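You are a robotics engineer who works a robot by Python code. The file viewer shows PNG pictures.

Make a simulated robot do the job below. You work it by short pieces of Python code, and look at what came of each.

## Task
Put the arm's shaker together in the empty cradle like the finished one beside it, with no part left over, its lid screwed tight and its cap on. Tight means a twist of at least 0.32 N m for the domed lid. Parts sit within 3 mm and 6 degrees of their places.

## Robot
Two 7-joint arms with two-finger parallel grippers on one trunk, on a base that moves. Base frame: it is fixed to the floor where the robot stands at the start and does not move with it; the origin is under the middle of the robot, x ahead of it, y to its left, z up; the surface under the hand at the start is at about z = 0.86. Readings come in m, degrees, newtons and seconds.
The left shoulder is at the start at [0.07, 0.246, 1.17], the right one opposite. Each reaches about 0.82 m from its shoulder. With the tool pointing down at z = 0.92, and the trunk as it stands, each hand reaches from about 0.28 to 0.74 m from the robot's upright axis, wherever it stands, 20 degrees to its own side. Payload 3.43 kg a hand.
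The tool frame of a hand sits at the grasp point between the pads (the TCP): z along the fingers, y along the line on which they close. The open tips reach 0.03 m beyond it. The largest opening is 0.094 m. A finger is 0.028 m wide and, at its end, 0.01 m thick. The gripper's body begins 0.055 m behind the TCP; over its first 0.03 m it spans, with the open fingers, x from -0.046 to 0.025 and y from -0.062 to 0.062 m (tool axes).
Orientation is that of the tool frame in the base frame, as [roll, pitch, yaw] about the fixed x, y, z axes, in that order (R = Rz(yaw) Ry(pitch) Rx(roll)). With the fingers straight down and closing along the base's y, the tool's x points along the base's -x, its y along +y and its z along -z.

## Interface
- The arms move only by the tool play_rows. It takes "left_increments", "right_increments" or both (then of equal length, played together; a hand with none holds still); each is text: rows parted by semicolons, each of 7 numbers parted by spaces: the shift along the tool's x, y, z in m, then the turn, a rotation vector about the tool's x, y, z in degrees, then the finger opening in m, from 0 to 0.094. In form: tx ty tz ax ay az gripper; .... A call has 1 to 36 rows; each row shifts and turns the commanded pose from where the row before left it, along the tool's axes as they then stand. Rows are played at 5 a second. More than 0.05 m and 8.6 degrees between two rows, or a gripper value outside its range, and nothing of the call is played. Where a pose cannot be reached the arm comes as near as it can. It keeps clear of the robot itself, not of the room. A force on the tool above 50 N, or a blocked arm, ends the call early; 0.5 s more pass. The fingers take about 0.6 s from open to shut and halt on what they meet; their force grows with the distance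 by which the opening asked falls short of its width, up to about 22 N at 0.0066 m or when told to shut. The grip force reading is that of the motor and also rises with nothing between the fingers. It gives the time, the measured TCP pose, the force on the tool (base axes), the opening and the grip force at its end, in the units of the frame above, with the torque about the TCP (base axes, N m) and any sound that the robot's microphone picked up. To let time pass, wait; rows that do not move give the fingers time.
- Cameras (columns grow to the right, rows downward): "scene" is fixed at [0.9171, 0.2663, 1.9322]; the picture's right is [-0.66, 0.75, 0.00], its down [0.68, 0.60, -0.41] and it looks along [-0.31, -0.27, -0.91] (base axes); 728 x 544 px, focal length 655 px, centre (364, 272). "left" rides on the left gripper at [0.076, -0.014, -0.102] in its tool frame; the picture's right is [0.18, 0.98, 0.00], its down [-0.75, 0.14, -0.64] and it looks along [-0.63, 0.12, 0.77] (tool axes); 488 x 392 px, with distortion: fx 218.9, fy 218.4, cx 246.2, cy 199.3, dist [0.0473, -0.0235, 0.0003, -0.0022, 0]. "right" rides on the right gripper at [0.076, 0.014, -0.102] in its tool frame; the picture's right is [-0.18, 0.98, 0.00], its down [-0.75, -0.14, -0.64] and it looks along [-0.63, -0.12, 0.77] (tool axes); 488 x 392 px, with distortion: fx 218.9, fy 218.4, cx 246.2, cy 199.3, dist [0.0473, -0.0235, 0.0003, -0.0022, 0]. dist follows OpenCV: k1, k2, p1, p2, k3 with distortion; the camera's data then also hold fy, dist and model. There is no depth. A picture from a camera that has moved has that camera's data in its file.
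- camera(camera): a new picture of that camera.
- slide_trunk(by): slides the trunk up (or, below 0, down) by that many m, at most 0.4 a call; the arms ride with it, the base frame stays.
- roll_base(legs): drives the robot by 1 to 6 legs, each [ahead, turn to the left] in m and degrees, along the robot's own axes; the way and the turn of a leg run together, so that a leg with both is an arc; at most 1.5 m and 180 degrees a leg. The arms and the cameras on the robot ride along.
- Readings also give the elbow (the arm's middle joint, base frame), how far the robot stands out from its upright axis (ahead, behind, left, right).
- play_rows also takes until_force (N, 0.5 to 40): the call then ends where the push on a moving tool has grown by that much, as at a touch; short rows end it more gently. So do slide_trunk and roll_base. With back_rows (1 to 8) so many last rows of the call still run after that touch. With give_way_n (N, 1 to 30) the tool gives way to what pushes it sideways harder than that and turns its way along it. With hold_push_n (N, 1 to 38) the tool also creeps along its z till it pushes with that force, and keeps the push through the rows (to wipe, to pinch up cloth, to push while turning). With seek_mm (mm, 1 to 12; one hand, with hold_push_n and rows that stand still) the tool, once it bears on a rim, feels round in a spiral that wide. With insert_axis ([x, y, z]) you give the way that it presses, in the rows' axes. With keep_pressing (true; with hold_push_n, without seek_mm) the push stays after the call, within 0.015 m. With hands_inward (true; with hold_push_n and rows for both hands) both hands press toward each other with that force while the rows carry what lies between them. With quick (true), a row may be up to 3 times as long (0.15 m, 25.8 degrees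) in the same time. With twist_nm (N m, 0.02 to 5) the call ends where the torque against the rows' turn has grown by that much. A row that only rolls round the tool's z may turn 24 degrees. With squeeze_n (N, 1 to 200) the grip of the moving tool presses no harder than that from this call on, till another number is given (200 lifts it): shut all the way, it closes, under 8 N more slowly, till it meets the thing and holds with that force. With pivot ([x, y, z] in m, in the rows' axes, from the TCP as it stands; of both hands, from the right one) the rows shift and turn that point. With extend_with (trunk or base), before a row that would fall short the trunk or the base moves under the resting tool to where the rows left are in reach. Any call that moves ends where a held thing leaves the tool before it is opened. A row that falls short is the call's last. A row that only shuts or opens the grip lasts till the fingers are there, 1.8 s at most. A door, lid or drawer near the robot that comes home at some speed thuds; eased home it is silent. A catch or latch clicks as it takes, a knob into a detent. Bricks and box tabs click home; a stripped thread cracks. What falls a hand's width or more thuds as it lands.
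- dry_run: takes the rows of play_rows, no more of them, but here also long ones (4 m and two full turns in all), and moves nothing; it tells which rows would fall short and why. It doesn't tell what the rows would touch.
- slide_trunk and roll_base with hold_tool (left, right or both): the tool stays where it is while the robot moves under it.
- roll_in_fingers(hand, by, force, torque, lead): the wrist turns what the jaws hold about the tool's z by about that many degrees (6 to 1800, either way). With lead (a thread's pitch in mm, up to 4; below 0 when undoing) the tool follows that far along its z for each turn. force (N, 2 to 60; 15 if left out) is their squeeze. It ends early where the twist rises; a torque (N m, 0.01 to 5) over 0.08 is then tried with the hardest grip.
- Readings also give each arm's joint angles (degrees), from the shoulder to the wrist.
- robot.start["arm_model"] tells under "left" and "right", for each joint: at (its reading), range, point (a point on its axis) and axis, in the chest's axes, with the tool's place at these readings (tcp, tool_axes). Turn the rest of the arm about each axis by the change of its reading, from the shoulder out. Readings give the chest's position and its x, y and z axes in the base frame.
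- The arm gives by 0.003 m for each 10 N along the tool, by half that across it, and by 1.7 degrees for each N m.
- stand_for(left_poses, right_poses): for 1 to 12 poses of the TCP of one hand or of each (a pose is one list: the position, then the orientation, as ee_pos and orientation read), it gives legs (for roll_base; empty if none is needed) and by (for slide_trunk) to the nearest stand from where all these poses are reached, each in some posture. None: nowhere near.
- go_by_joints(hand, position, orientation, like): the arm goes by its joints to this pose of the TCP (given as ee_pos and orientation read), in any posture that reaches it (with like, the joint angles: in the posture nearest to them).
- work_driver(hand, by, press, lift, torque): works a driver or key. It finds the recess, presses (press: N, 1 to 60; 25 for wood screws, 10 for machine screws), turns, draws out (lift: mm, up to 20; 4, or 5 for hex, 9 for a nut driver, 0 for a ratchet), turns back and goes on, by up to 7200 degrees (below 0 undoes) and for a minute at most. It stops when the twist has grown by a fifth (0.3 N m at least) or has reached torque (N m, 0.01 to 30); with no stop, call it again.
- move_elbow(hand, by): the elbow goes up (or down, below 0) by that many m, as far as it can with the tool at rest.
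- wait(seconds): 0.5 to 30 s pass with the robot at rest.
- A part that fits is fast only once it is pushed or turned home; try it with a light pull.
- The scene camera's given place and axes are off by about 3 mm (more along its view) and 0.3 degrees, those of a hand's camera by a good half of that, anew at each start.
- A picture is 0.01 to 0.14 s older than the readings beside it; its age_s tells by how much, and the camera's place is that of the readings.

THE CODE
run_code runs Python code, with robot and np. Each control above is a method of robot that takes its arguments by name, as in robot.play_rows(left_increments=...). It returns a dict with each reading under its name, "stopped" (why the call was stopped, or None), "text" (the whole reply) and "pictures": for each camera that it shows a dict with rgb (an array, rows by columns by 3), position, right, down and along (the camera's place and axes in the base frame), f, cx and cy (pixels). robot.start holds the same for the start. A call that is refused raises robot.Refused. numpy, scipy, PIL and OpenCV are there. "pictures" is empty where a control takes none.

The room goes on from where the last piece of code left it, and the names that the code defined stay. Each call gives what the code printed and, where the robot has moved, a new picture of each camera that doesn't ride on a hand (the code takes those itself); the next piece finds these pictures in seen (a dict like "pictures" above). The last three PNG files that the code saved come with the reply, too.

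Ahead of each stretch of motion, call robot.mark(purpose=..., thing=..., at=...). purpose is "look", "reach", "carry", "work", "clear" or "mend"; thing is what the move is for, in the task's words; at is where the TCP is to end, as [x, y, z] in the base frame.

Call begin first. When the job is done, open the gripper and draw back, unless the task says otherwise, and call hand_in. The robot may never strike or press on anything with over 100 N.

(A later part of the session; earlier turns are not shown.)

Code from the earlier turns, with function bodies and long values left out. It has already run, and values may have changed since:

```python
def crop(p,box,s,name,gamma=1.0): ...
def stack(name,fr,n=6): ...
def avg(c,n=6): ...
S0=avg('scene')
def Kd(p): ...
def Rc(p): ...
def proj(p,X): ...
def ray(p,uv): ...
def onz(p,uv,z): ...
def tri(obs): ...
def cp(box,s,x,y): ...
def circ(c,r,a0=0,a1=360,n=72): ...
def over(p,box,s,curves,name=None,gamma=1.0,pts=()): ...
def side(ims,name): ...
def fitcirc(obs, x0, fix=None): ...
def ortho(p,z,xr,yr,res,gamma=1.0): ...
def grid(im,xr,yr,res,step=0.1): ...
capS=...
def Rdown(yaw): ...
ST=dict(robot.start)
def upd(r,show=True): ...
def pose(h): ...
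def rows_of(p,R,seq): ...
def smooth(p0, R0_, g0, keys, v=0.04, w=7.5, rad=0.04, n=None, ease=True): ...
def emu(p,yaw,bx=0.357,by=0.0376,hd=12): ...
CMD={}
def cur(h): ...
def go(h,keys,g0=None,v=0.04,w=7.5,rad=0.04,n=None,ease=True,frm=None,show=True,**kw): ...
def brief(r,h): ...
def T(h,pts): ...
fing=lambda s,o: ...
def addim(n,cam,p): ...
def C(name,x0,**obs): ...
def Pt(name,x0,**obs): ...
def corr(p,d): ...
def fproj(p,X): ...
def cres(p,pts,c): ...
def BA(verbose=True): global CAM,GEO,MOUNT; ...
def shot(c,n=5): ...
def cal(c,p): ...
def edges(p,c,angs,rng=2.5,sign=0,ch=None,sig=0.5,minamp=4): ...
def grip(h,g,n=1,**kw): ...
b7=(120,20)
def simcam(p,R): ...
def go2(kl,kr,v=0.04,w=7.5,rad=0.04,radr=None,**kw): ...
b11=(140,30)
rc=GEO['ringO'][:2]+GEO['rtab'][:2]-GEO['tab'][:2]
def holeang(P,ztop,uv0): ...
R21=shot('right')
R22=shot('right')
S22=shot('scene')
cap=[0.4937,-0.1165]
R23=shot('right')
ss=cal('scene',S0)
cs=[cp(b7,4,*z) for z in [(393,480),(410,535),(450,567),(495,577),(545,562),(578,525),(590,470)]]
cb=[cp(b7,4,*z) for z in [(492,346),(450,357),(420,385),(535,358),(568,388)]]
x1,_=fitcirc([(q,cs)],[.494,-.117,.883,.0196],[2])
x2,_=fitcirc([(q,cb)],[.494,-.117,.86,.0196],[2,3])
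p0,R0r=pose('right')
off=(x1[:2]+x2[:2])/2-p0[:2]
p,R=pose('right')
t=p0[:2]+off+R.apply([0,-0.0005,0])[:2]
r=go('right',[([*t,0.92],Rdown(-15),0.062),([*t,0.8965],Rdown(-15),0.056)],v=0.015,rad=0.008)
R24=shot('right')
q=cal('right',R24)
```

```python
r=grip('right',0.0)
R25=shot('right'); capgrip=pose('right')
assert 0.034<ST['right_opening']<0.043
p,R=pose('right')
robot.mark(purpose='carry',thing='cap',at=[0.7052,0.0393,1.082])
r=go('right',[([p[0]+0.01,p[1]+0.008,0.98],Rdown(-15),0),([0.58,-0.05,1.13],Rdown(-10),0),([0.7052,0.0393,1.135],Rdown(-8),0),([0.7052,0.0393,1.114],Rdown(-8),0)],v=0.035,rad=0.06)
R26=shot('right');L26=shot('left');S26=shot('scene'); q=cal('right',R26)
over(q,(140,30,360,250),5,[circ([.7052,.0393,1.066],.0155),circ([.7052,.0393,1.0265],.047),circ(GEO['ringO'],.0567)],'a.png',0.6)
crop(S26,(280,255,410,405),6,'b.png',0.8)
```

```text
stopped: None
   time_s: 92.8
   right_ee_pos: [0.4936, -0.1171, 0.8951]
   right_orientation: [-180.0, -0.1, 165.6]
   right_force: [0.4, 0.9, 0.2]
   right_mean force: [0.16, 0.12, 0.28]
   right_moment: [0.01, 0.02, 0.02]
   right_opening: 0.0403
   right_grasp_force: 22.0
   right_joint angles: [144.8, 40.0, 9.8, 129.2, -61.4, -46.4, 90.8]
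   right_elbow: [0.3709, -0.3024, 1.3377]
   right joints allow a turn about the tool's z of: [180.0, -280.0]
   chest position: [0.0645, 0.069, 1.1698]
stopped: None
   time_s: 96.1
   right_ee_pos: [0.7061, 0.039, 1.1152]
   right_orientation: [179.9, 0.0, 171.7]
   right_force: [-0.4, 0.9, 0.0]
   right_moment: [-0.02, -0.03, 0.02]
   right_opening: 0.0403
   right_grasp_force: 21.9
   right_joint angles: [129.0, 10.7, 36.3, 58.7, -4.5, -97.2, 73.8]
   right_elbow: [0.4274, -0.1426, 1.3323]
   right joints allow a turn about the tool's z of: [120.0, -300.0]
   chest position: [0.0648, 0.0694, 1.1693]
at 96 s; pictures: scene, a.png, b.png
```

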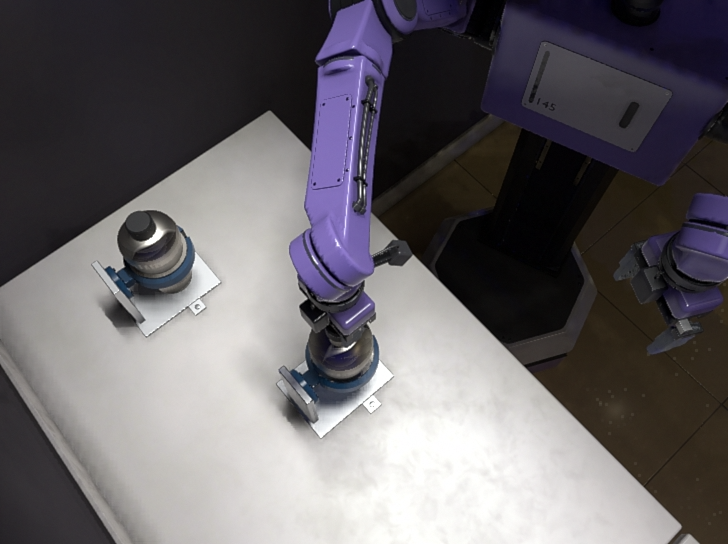

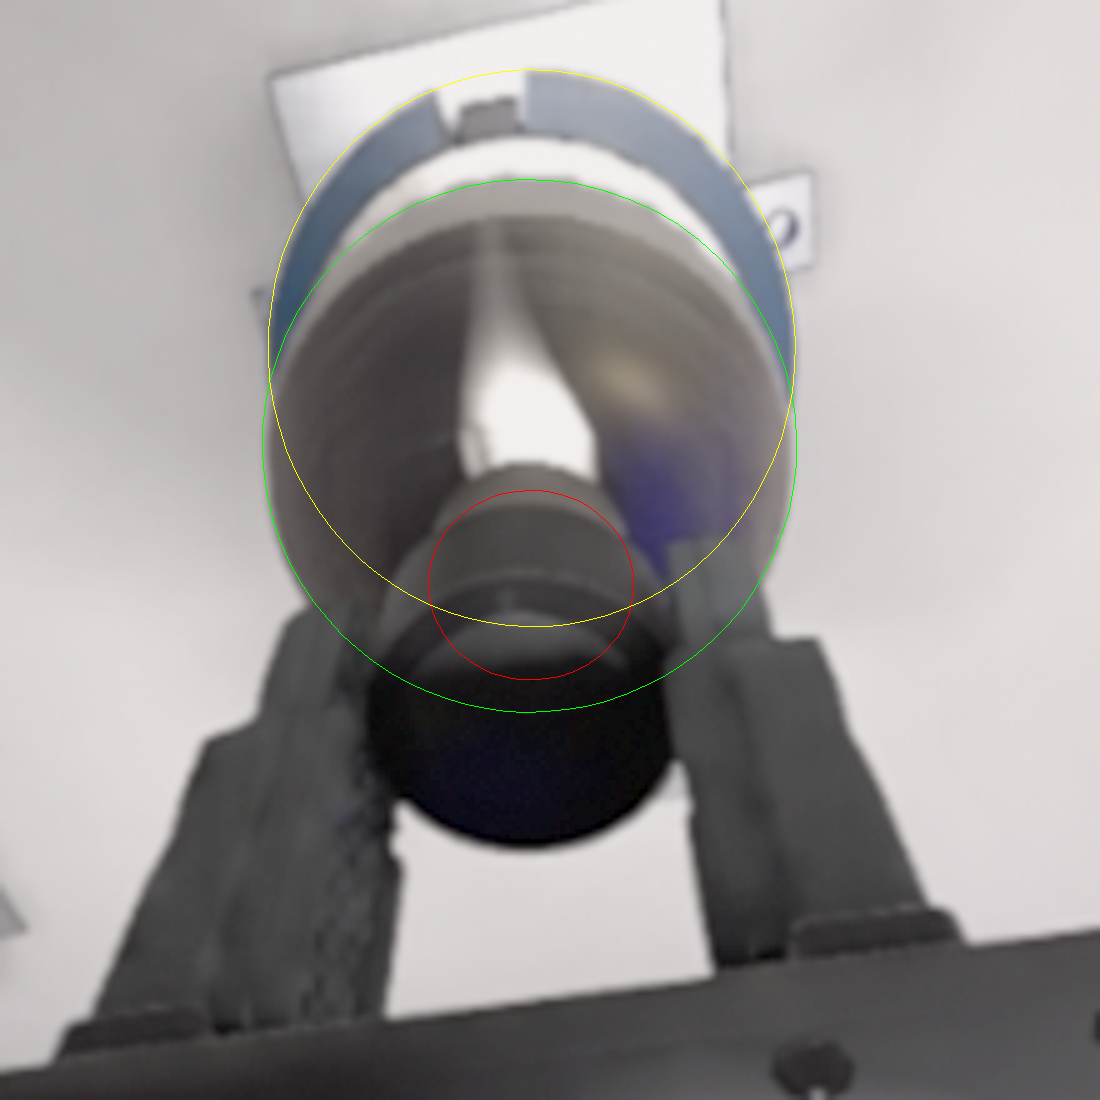

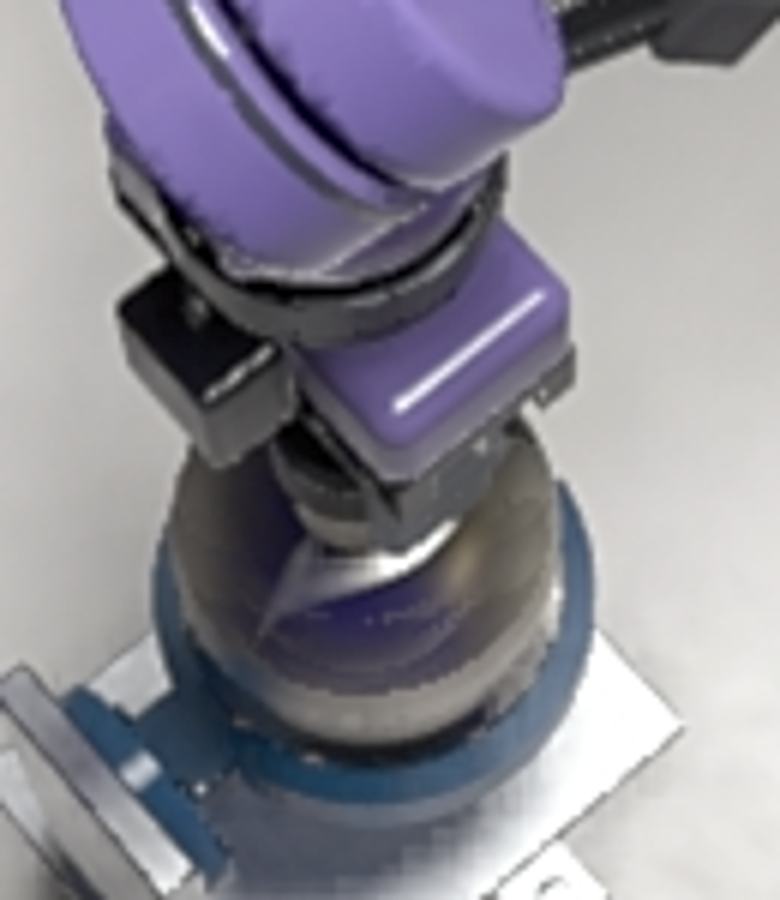

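```python
b14=(160,30)
q21=cal('right',R21)
k=onz(q21,cp(b14,4,349,450),1.066); print('R21 neck',k)
nb21=[cp(b14,4,*z) for z in [(348,340),(310,350),(283,380),(388,352),(415,385)]]
for z in (1.044,1.047,1.05): print(' base',fitcirc([(q21,nb21)],[.705,.04,z,.0157],[2,3]))
sil21=[cp(b14,4,*z) for z in [(153,350),(170,440),(215,500),(345,548),(460,512),(525,420),(541,335)]]
for z in (1.024,1.027,1.03): print(' sil',fitcirc([(q21,sil21)],[.705,.04,z,.047],[2]))
q=cal('right',R26);p,R=pose('right');dz=p[2]-capgrip[0][2]
nb=[cp(b11,5,*z) for z in [(530,461),(480,475),(445,510),(580,473),(620,510)]]
for z in (1.044,1.047,1.05): print('R26 base',fitcirc([(q,nb)],[.705,.04,z,.0157],[2,3]))
sil26=[cp(b11,5,*z) for z in [(266,440),(275,530),(305,600),(793,440),(785,520),(762,575),(275,370),(785,370)]]
for z in (1.024,1.027,1.03): print('R26 sil',fitcirc([(q,sil26)],[.705,.04,z,.047],[2]))
ft26=[cp(b11,5,*z) for z in [(530,177),(450,190),(380,225),(330,275),(610,188),(680,222),(735,278)]]
print('R26 foot',fitcirc([(q,ft26)],[.705,.04,1.0065,.0468],[2,3]))
ft21=[cp(b14,4,*z) for z in [(345,127),(290,137),(240,162),(200,205),(400,135),(450,160),(492,200)]]
print('R21 foot',fitcirc([(q21,ft21)],[.705,.04,1.0065,.0468],[2,3]))
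cb26=[cp(b11,5,*z) for z in [(530,503),(470,514),(420,550),(385,610),(590,513),(640,550),(665,595)]]
ct26=[cp(b11,5,*z) for z in [(530,851),(450,833),(400,797),(368,720),(610,830),(668,765)]]
print('cap bottom',fitcirc([(q,cb26)],[.705,.04,.86+dz,.02],[2,3]),fitcirc([(q,cb26)],[.705,.04,.86+dz,.02],[2]))
for z in (.88,.882,.884): print('cap top',fitcirc([(q,ct26)],[.705,.04,z+dz,.02],[2]))
```

```text
R21 neck [0.7076 0.0373 1.066 ]
 base (array([0.7079, 0.0368, 1.044 , 0.0157]), np.float64(0.2021990012132665))
 base (array([0.7073, 0.0376, 1.047 , 0.0157]), np.float64(0.12589586767926392))
 base (array([0.7068, 0.0384, 1.05  , 0.0157]), np.float64(0.055930473941395775))
 sil (array([0.7086, 0.0353, 1.024 , 0.0473]), np.float64(0.45321331670568527))
 sil (array([0.7079, 0.0362, 1.027 , 0.0466]), np.float64(0.4468368793528794))
 sil (array([0.7072, 0.0372, 1.03  , 0.046 ]), np.float64(0.4404606950198402))
R26 base (array([0.7091, 0.0382, 1.044 , 0.0157]), np.float64(0.3028204392367397))
R26 base (array([0.7081, 0.0386, 1.047 , 0.0157]), np.float64(0.22787041322244794))
R26 base (array([0.7071, 0.0389, 1.05  , 0.0157]), np.float64(0.15412722210206015))
R26 sil (array([0.707 , 0.0384, 1.024 , 0.0475]), np.float64(0.41025874468699647))
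R26 sil (array([0.7059, 0.0388, 1.027 , 0.0468]), np.float64(0.40390076746881265))
R26 sil (array([0.7047, 0.0392, 1.03  , 0.046 ]), np.float64(0.39754396865870767))
R26 foot (array([0.7073, 0.0391, 1.0065, 0.0468]), np.float64(0.3603695918363321))
R21 foot (array([0.7069, 0.0388, 1.0065, 0.0468]), np.float64(0.08738933976286313))
cap bottom (array([0.7055, 0.0388, 1.0801, 0.02  ]), np.float64(0.21599061492886162)) (array([0.7058, 0.0386, 1.0801, 0.0203]), np.float64(0.18784701946709945))
cap top (array([0.7075, 0.0374, 1.1001, 0.0199]), np.float64(0.1686324989235861))
cap top (array([0.7063, 0.0378, 1.1021, 0.0196]), np.float64(0.16578300714941507))
cap top (array([0.705 , 0.0383, 1.1041, 0.0192]), np.float64(0.16293353449421946))
at 96 s; pictures: none, as the robot has not moved
```

```python
p,R=pose('right'); t=p[:2]+[0.001,0.0004]
r=go('right',[([*t,1.110],Rdown(-8.2),0),([*t,1.080],Rdown(-8.2),0)],v=0.003,rad=0.002,until_force=4)
R27=shot('right');S27=shot('scene')
side([crop(R27,(160,30,330,220),4,None,0.6),crop(S27,(290,275,400,395),6.3,None,0.8)],'a.png')
```

```text
stopped: stopped in row 13 (right hand): the force on the tool changed by as much as was asked; the commanded pose now lies on the row's line, as far along as the tool got
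   time_s: 99.2
   right_ee_pos: [0.7059, 0.0391, 1.0862]
   right_orientation: [180.0, 0.0, 171.7]
   right_force: [0.3, 0.3, 1.4]
   right_moment: [0.01, 0.05, 0.0]
   right_opening: 0.0403
   right_grasp_force: 22.0
   right_joint angles: [127.5, 10.9, 35.1, 60.8, -6.7, -92.4, 72.2]
   right_elbow: [0.4269, -0.1441, 1.322]
   right joints allow a turn about the tool's z of: [120.0, -290.0]
   chest position: [0.0648, 0.0697, 1.1692]
   stopped in row 13 (right hand): the force on the tool changed by as much as was asked; the commanded pose now lies on the row's line, as far along as the tool got
at 99 s; pictures: scene, a.png
```

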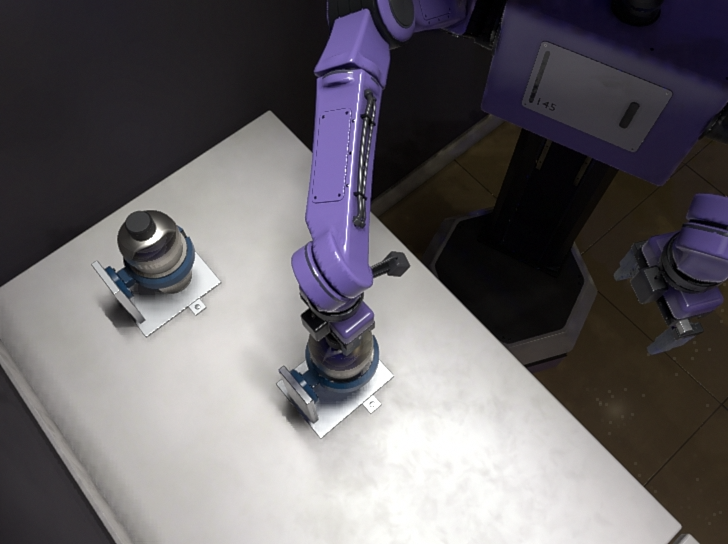

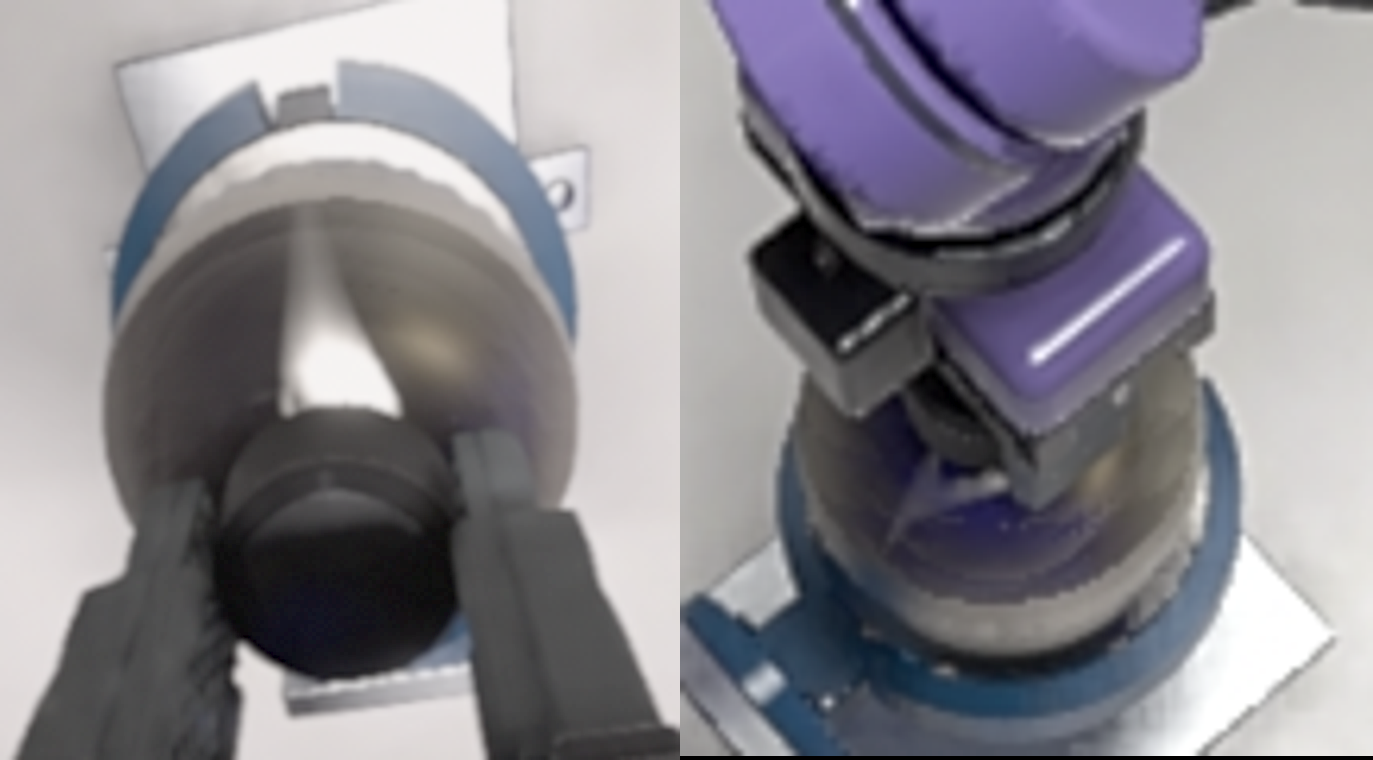

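```python
robot.mark(purpose='work',thing='cap',at=[0.706,0.039,1.083])
r=robot.play_rows(right_increments='; '.join(['0 0 0 0 0 0 0']*8),hold_push_n=16); upd(r,False); brief(r,'right')
R28=shot('right');S28=shot('scene')
side([crop(R27,(160,30,330,220),4,None,0.6),crop(R28,(160,30,330,220),4,None,0.6)],'a.png')
```

```text
stopped: None
   time_s: 100.9
   right_ee_pos: [0.7058, 0.0385, 1.0843]
   right_orientation: [179.9, 0.4, 171.5]
   right_force: [1.4, -0.4, 15.1]
   right_mean force: [1.61, -0.52, 12.32]
   right_moment: [-0.07, 0.03, -0.01]
   right_opening: 0.0403
   right_grasp_force: 22.2
   right_joint angles: [127.4, 10.8, 34.9, 61.1, -7.1, -91.6, 72.0]
   right_elbow: [0.4275, -0.1433, 1.3252]
   right joints allow a turn about the tool's z of: [120.0, -290.0]
   chest position: [0.0619, 0.07, 1.1692]
   heard: snap
at 101 s; pictures: scene, a.png
```

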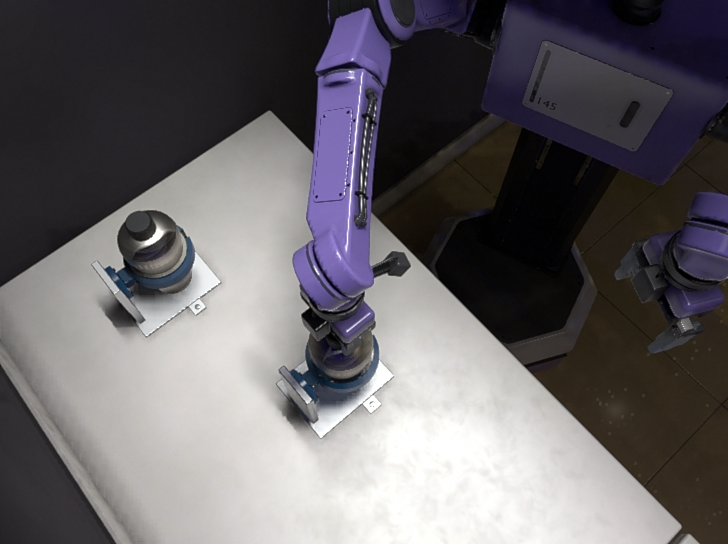

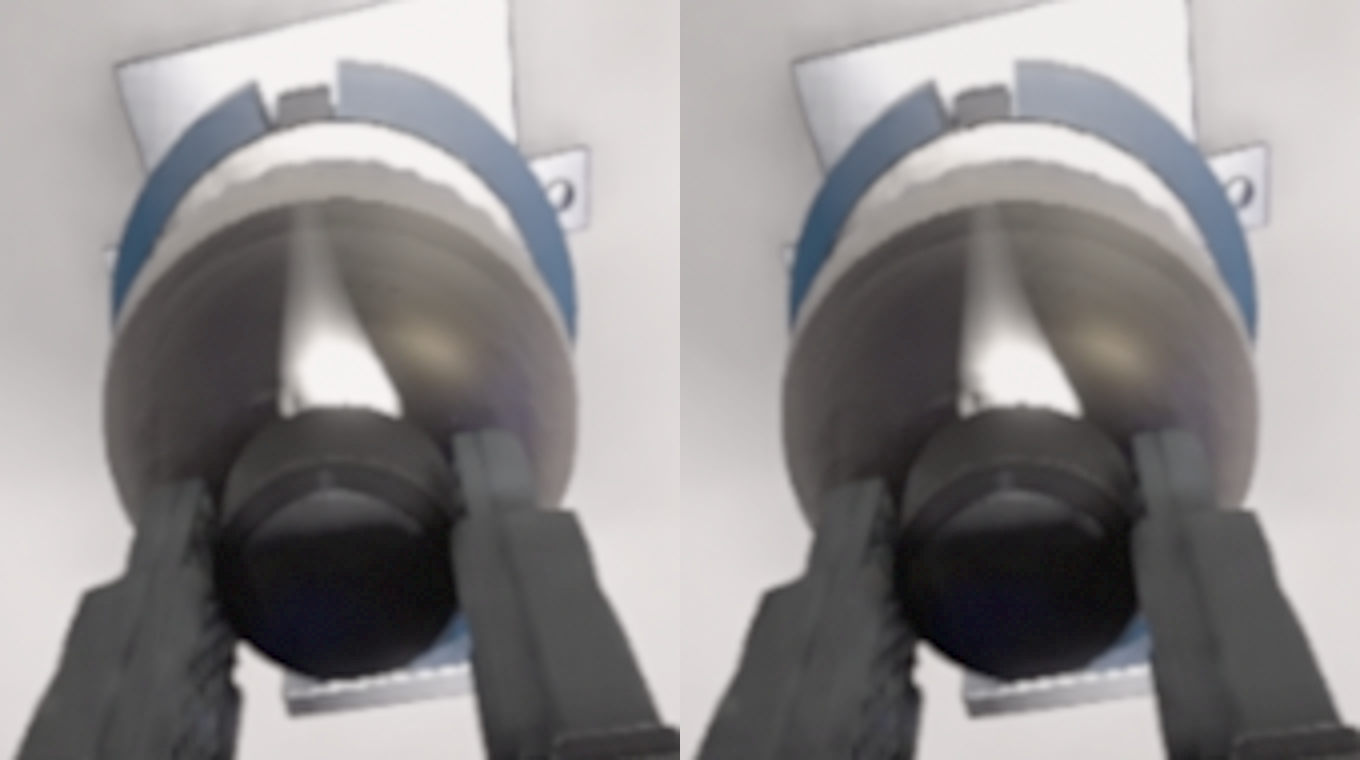

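```python
r=robot.play_rows(right_increments='0 0 -0.002 0 0 0 0; 0 0 -0.002 0 0 0 0; 0 0 -0.0015 0 0 0 0; '+'; '.join(['0 0 -0.0008 0 0 0 0']*4)+'; 0 0 0 0 0 0 0; 0 0 0 0 0 0 0; 0 0 0 0 0 0 0; 0 0 0 0 0 0 0'); upd(r,False); brief(r,'right')
R29=shot('right');S29=shot('scene')
side([crop(R28,(160,30,330,220),4,None,0.6),crop(R29,(160,30,330,220),4,None,0.6)],'a.png')
```

```text
stopped: None
   time_s: 103.2
   right_ee_pos: [0.706, 0.0384, 1.0844]
   right_orientation: [179.8, 0.3, 171.6]
   right_force: [-1.0, -0.4, 0.1]
   right_mean force: [-0.76, -0.27, 0.07]
   right_moment: [0.02, -0.09, 0.0]
   right_opening: 0.0403
   right_grasp_force: 22.2
   right_joint angles: [127.7, 10.8, 34.7, 61.2, -6.8, -91.7, 72.0]
   right_elbow: [0.4287, -0.1462, 1.3258]
   right joints allow a turn about the tool's z of: [120.0, -290.0]
   chest position: [0.0644, 0.0682, 1.168]
at 103 s; pictures: scene, a.png
```

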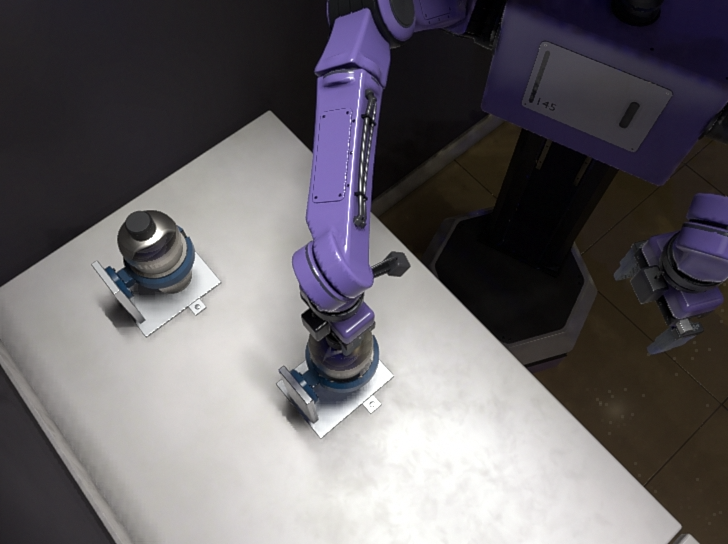

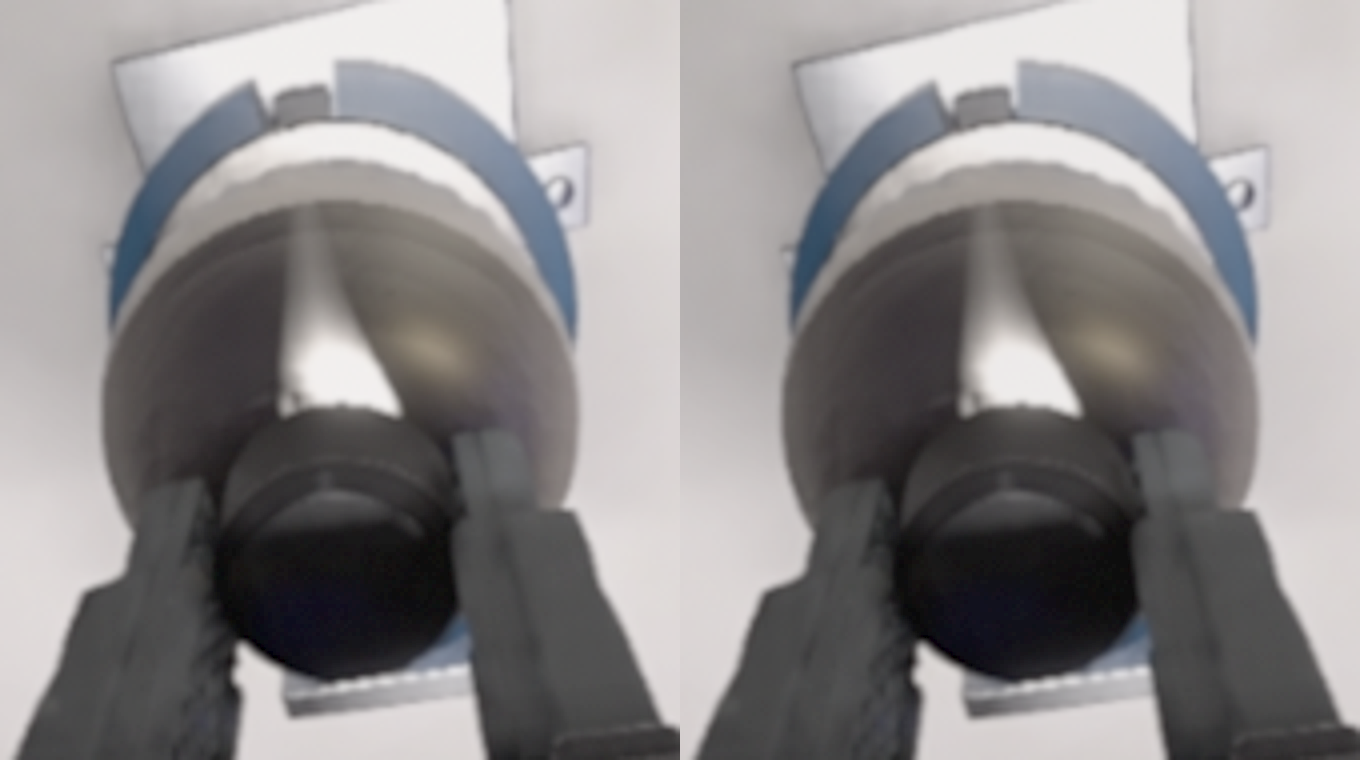

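```python
r=robot.play_rows(right_increments='0 0 -0.0007 0 0 0 0; 0 0 -0.0006 0 0 0 0; 0 0 0 0 0 0 0; 0 0 0 0 0 0 0; 0 0 0 0 0 0 0; 0 0 0 0 0 0 0'); upd(r,False); brief(r,'right')
R30=shot('right')
side([crop(R29,(160,30,330,220),4,None,0.6),crop(R30,(160,30,330,220),4,None,0.6)],'a.png')
```

```text
stopped: None
   time_s: 104.5
   right_ee_pos: [0.706, 0.0382, 1.0844]
   right_orientation: [179.8, 0.2, 171.6]
   right_force: [0.2, -0.2, -1.8]
   right_mean force: [0.42, 0.38, -2.35]
   right_moment: [0.06, -0.06, 0.02]
   right_opening: 0.0403
   right_grasp_force: 21.6
   right_joint angles: [127.8, 10.9, 34.7, 61.5, -6.8, -91.6, 71.9]
   right_elbow: [0.4291, -0.1474, 1.3278]
   right joints allow a turn about the tool's z of: [120.0, -290.0]
   chest position: [0.0649, 0.0684, 1.168]
at 105 s; pictures: scene, a.png
```

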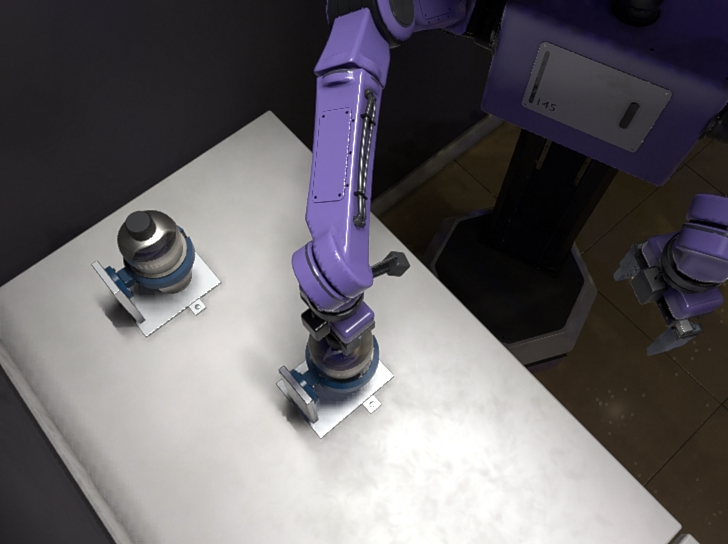

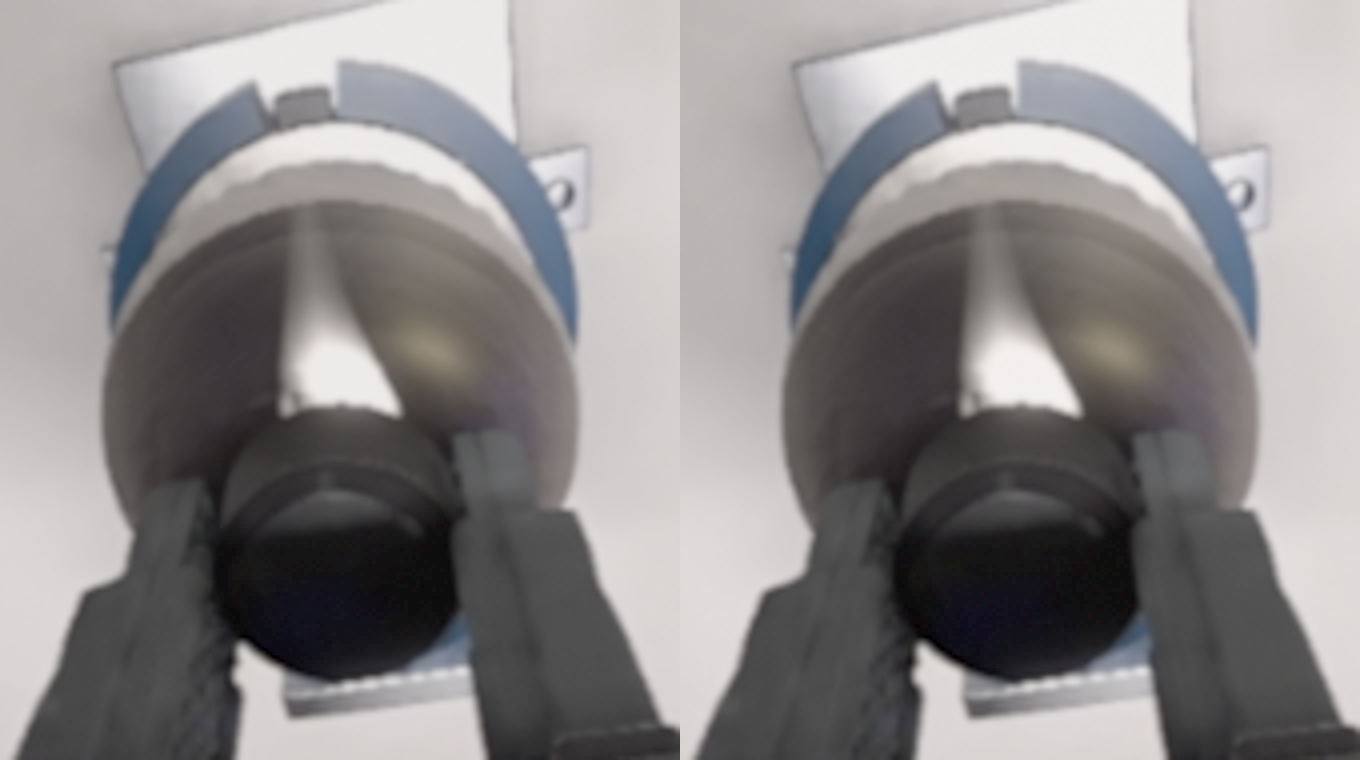

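```python
robot.mark(purpose='clear',thing='cap',at=[0.61,-0.01,1.21])
r=robot.play_rows(right_increments='0 0 0.001 0 0 0 0.05; 0 0 0 0 0 0 0.062'); CMD['rightg']=0.062; upd(r,False)
p,R=pose('right')
r=go('right',[([p[0],p[1],1.17],R,0.08),([0.61,-0.01,1.21],R,0.094)],v=0.033,rad=0.03)
R31=shot('right');S31=shot('scene')
ss=cal('scene',S31); cc=GEO['ringO'][:2]
side([over(ss,(105,200,205,300),7,[circ([*rc,0.97],.0567,-20,170),circ([*rc,1.024],.047,-20,170),circ([*rc,1.072],.0195)],None,0.8),
over(ss,(292,300,392,400),7,[circ([*cc,0.97],.0567,-40,150),circ([*cc,1.024],.047,-40,150),circ([*cc,1.072],.0195)],None,0.8)],'a.png')
q=cal('right',R31)
over(q,(60,80,400,280),4,[circ([*cc,0.97],.0567),circ([*cc,1.072],.0195),circ([*rc,0.97],.0567),circ([*rc,1.072],.0195)],'b.png',0.7)
side([crop(S0,(80,190,240,350),4,None),crop(S31,(80,190,240,350),4,None)],'c.png')
```

```text
stopped: None
   time_s: 107.5
   right_ee_pos: [0.61, -0.0096, 1.2103]
   right_orientation: [-179.8, 0.5, 171.5]
   right_force: [-0.2, -0.3, -0.2]
   right_moment: [0.01, 0.05, 0.04]
   right_opening: 0.093
   right_grasp_force: 0.1
   right_joint angles: [153.5, 21.2, 33.9, 83.4, 0.0, -101.9, 80.6]
   right_elbow: [0.3434, -0.2129, 1.4032]
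   right joints allow a turn about the tool's z of: [120.0, -310.0]
   chest position: [0.0647, 0.0683, 1.1682]
at 108 s; pictures: scene, a.png, b.png, c.png
```

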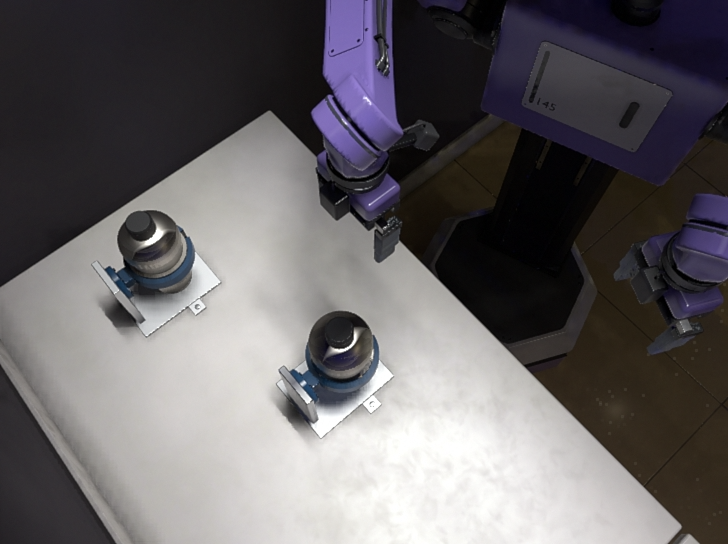

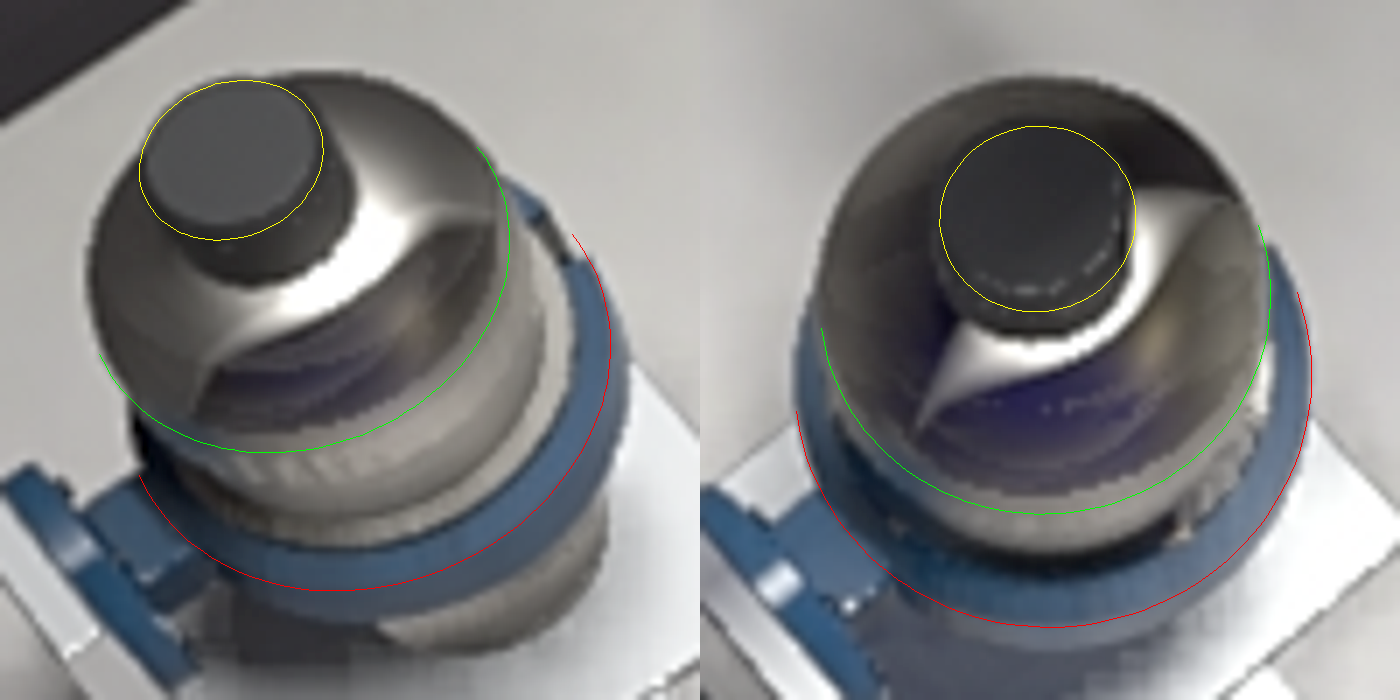

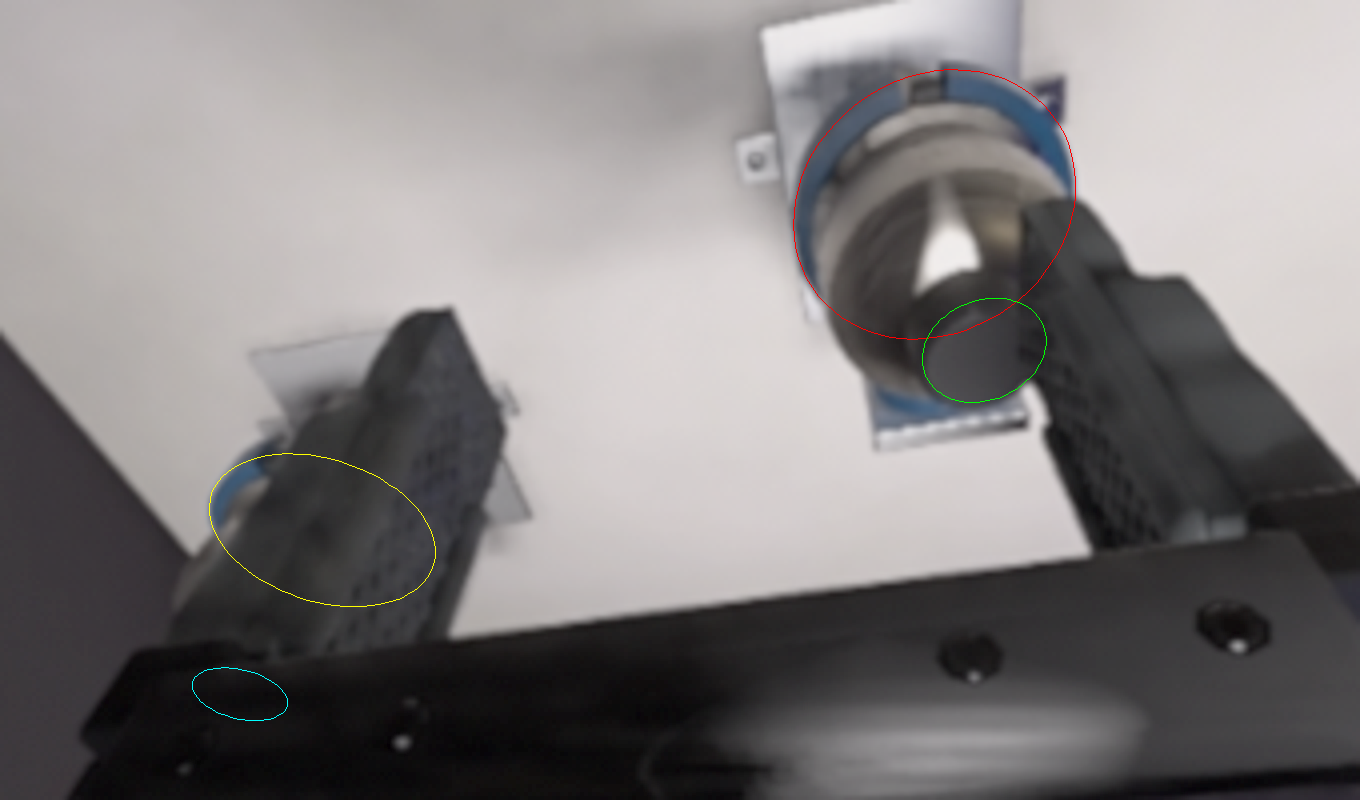

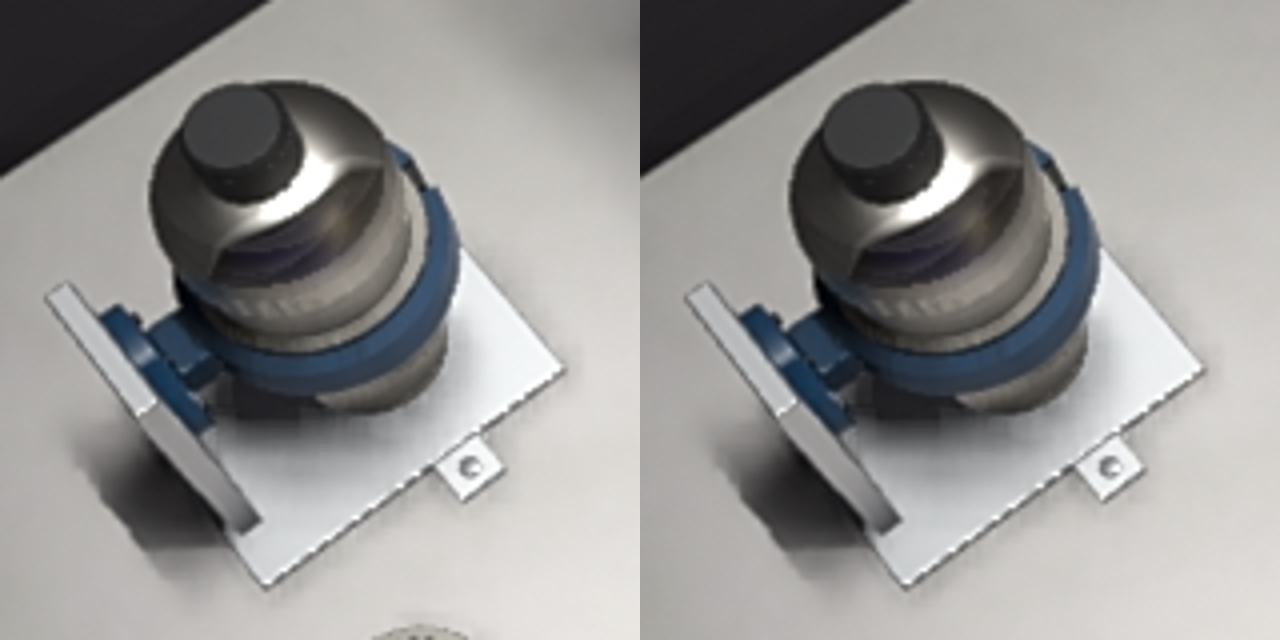

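Request:
hand_in()

```text
Handed in.
```

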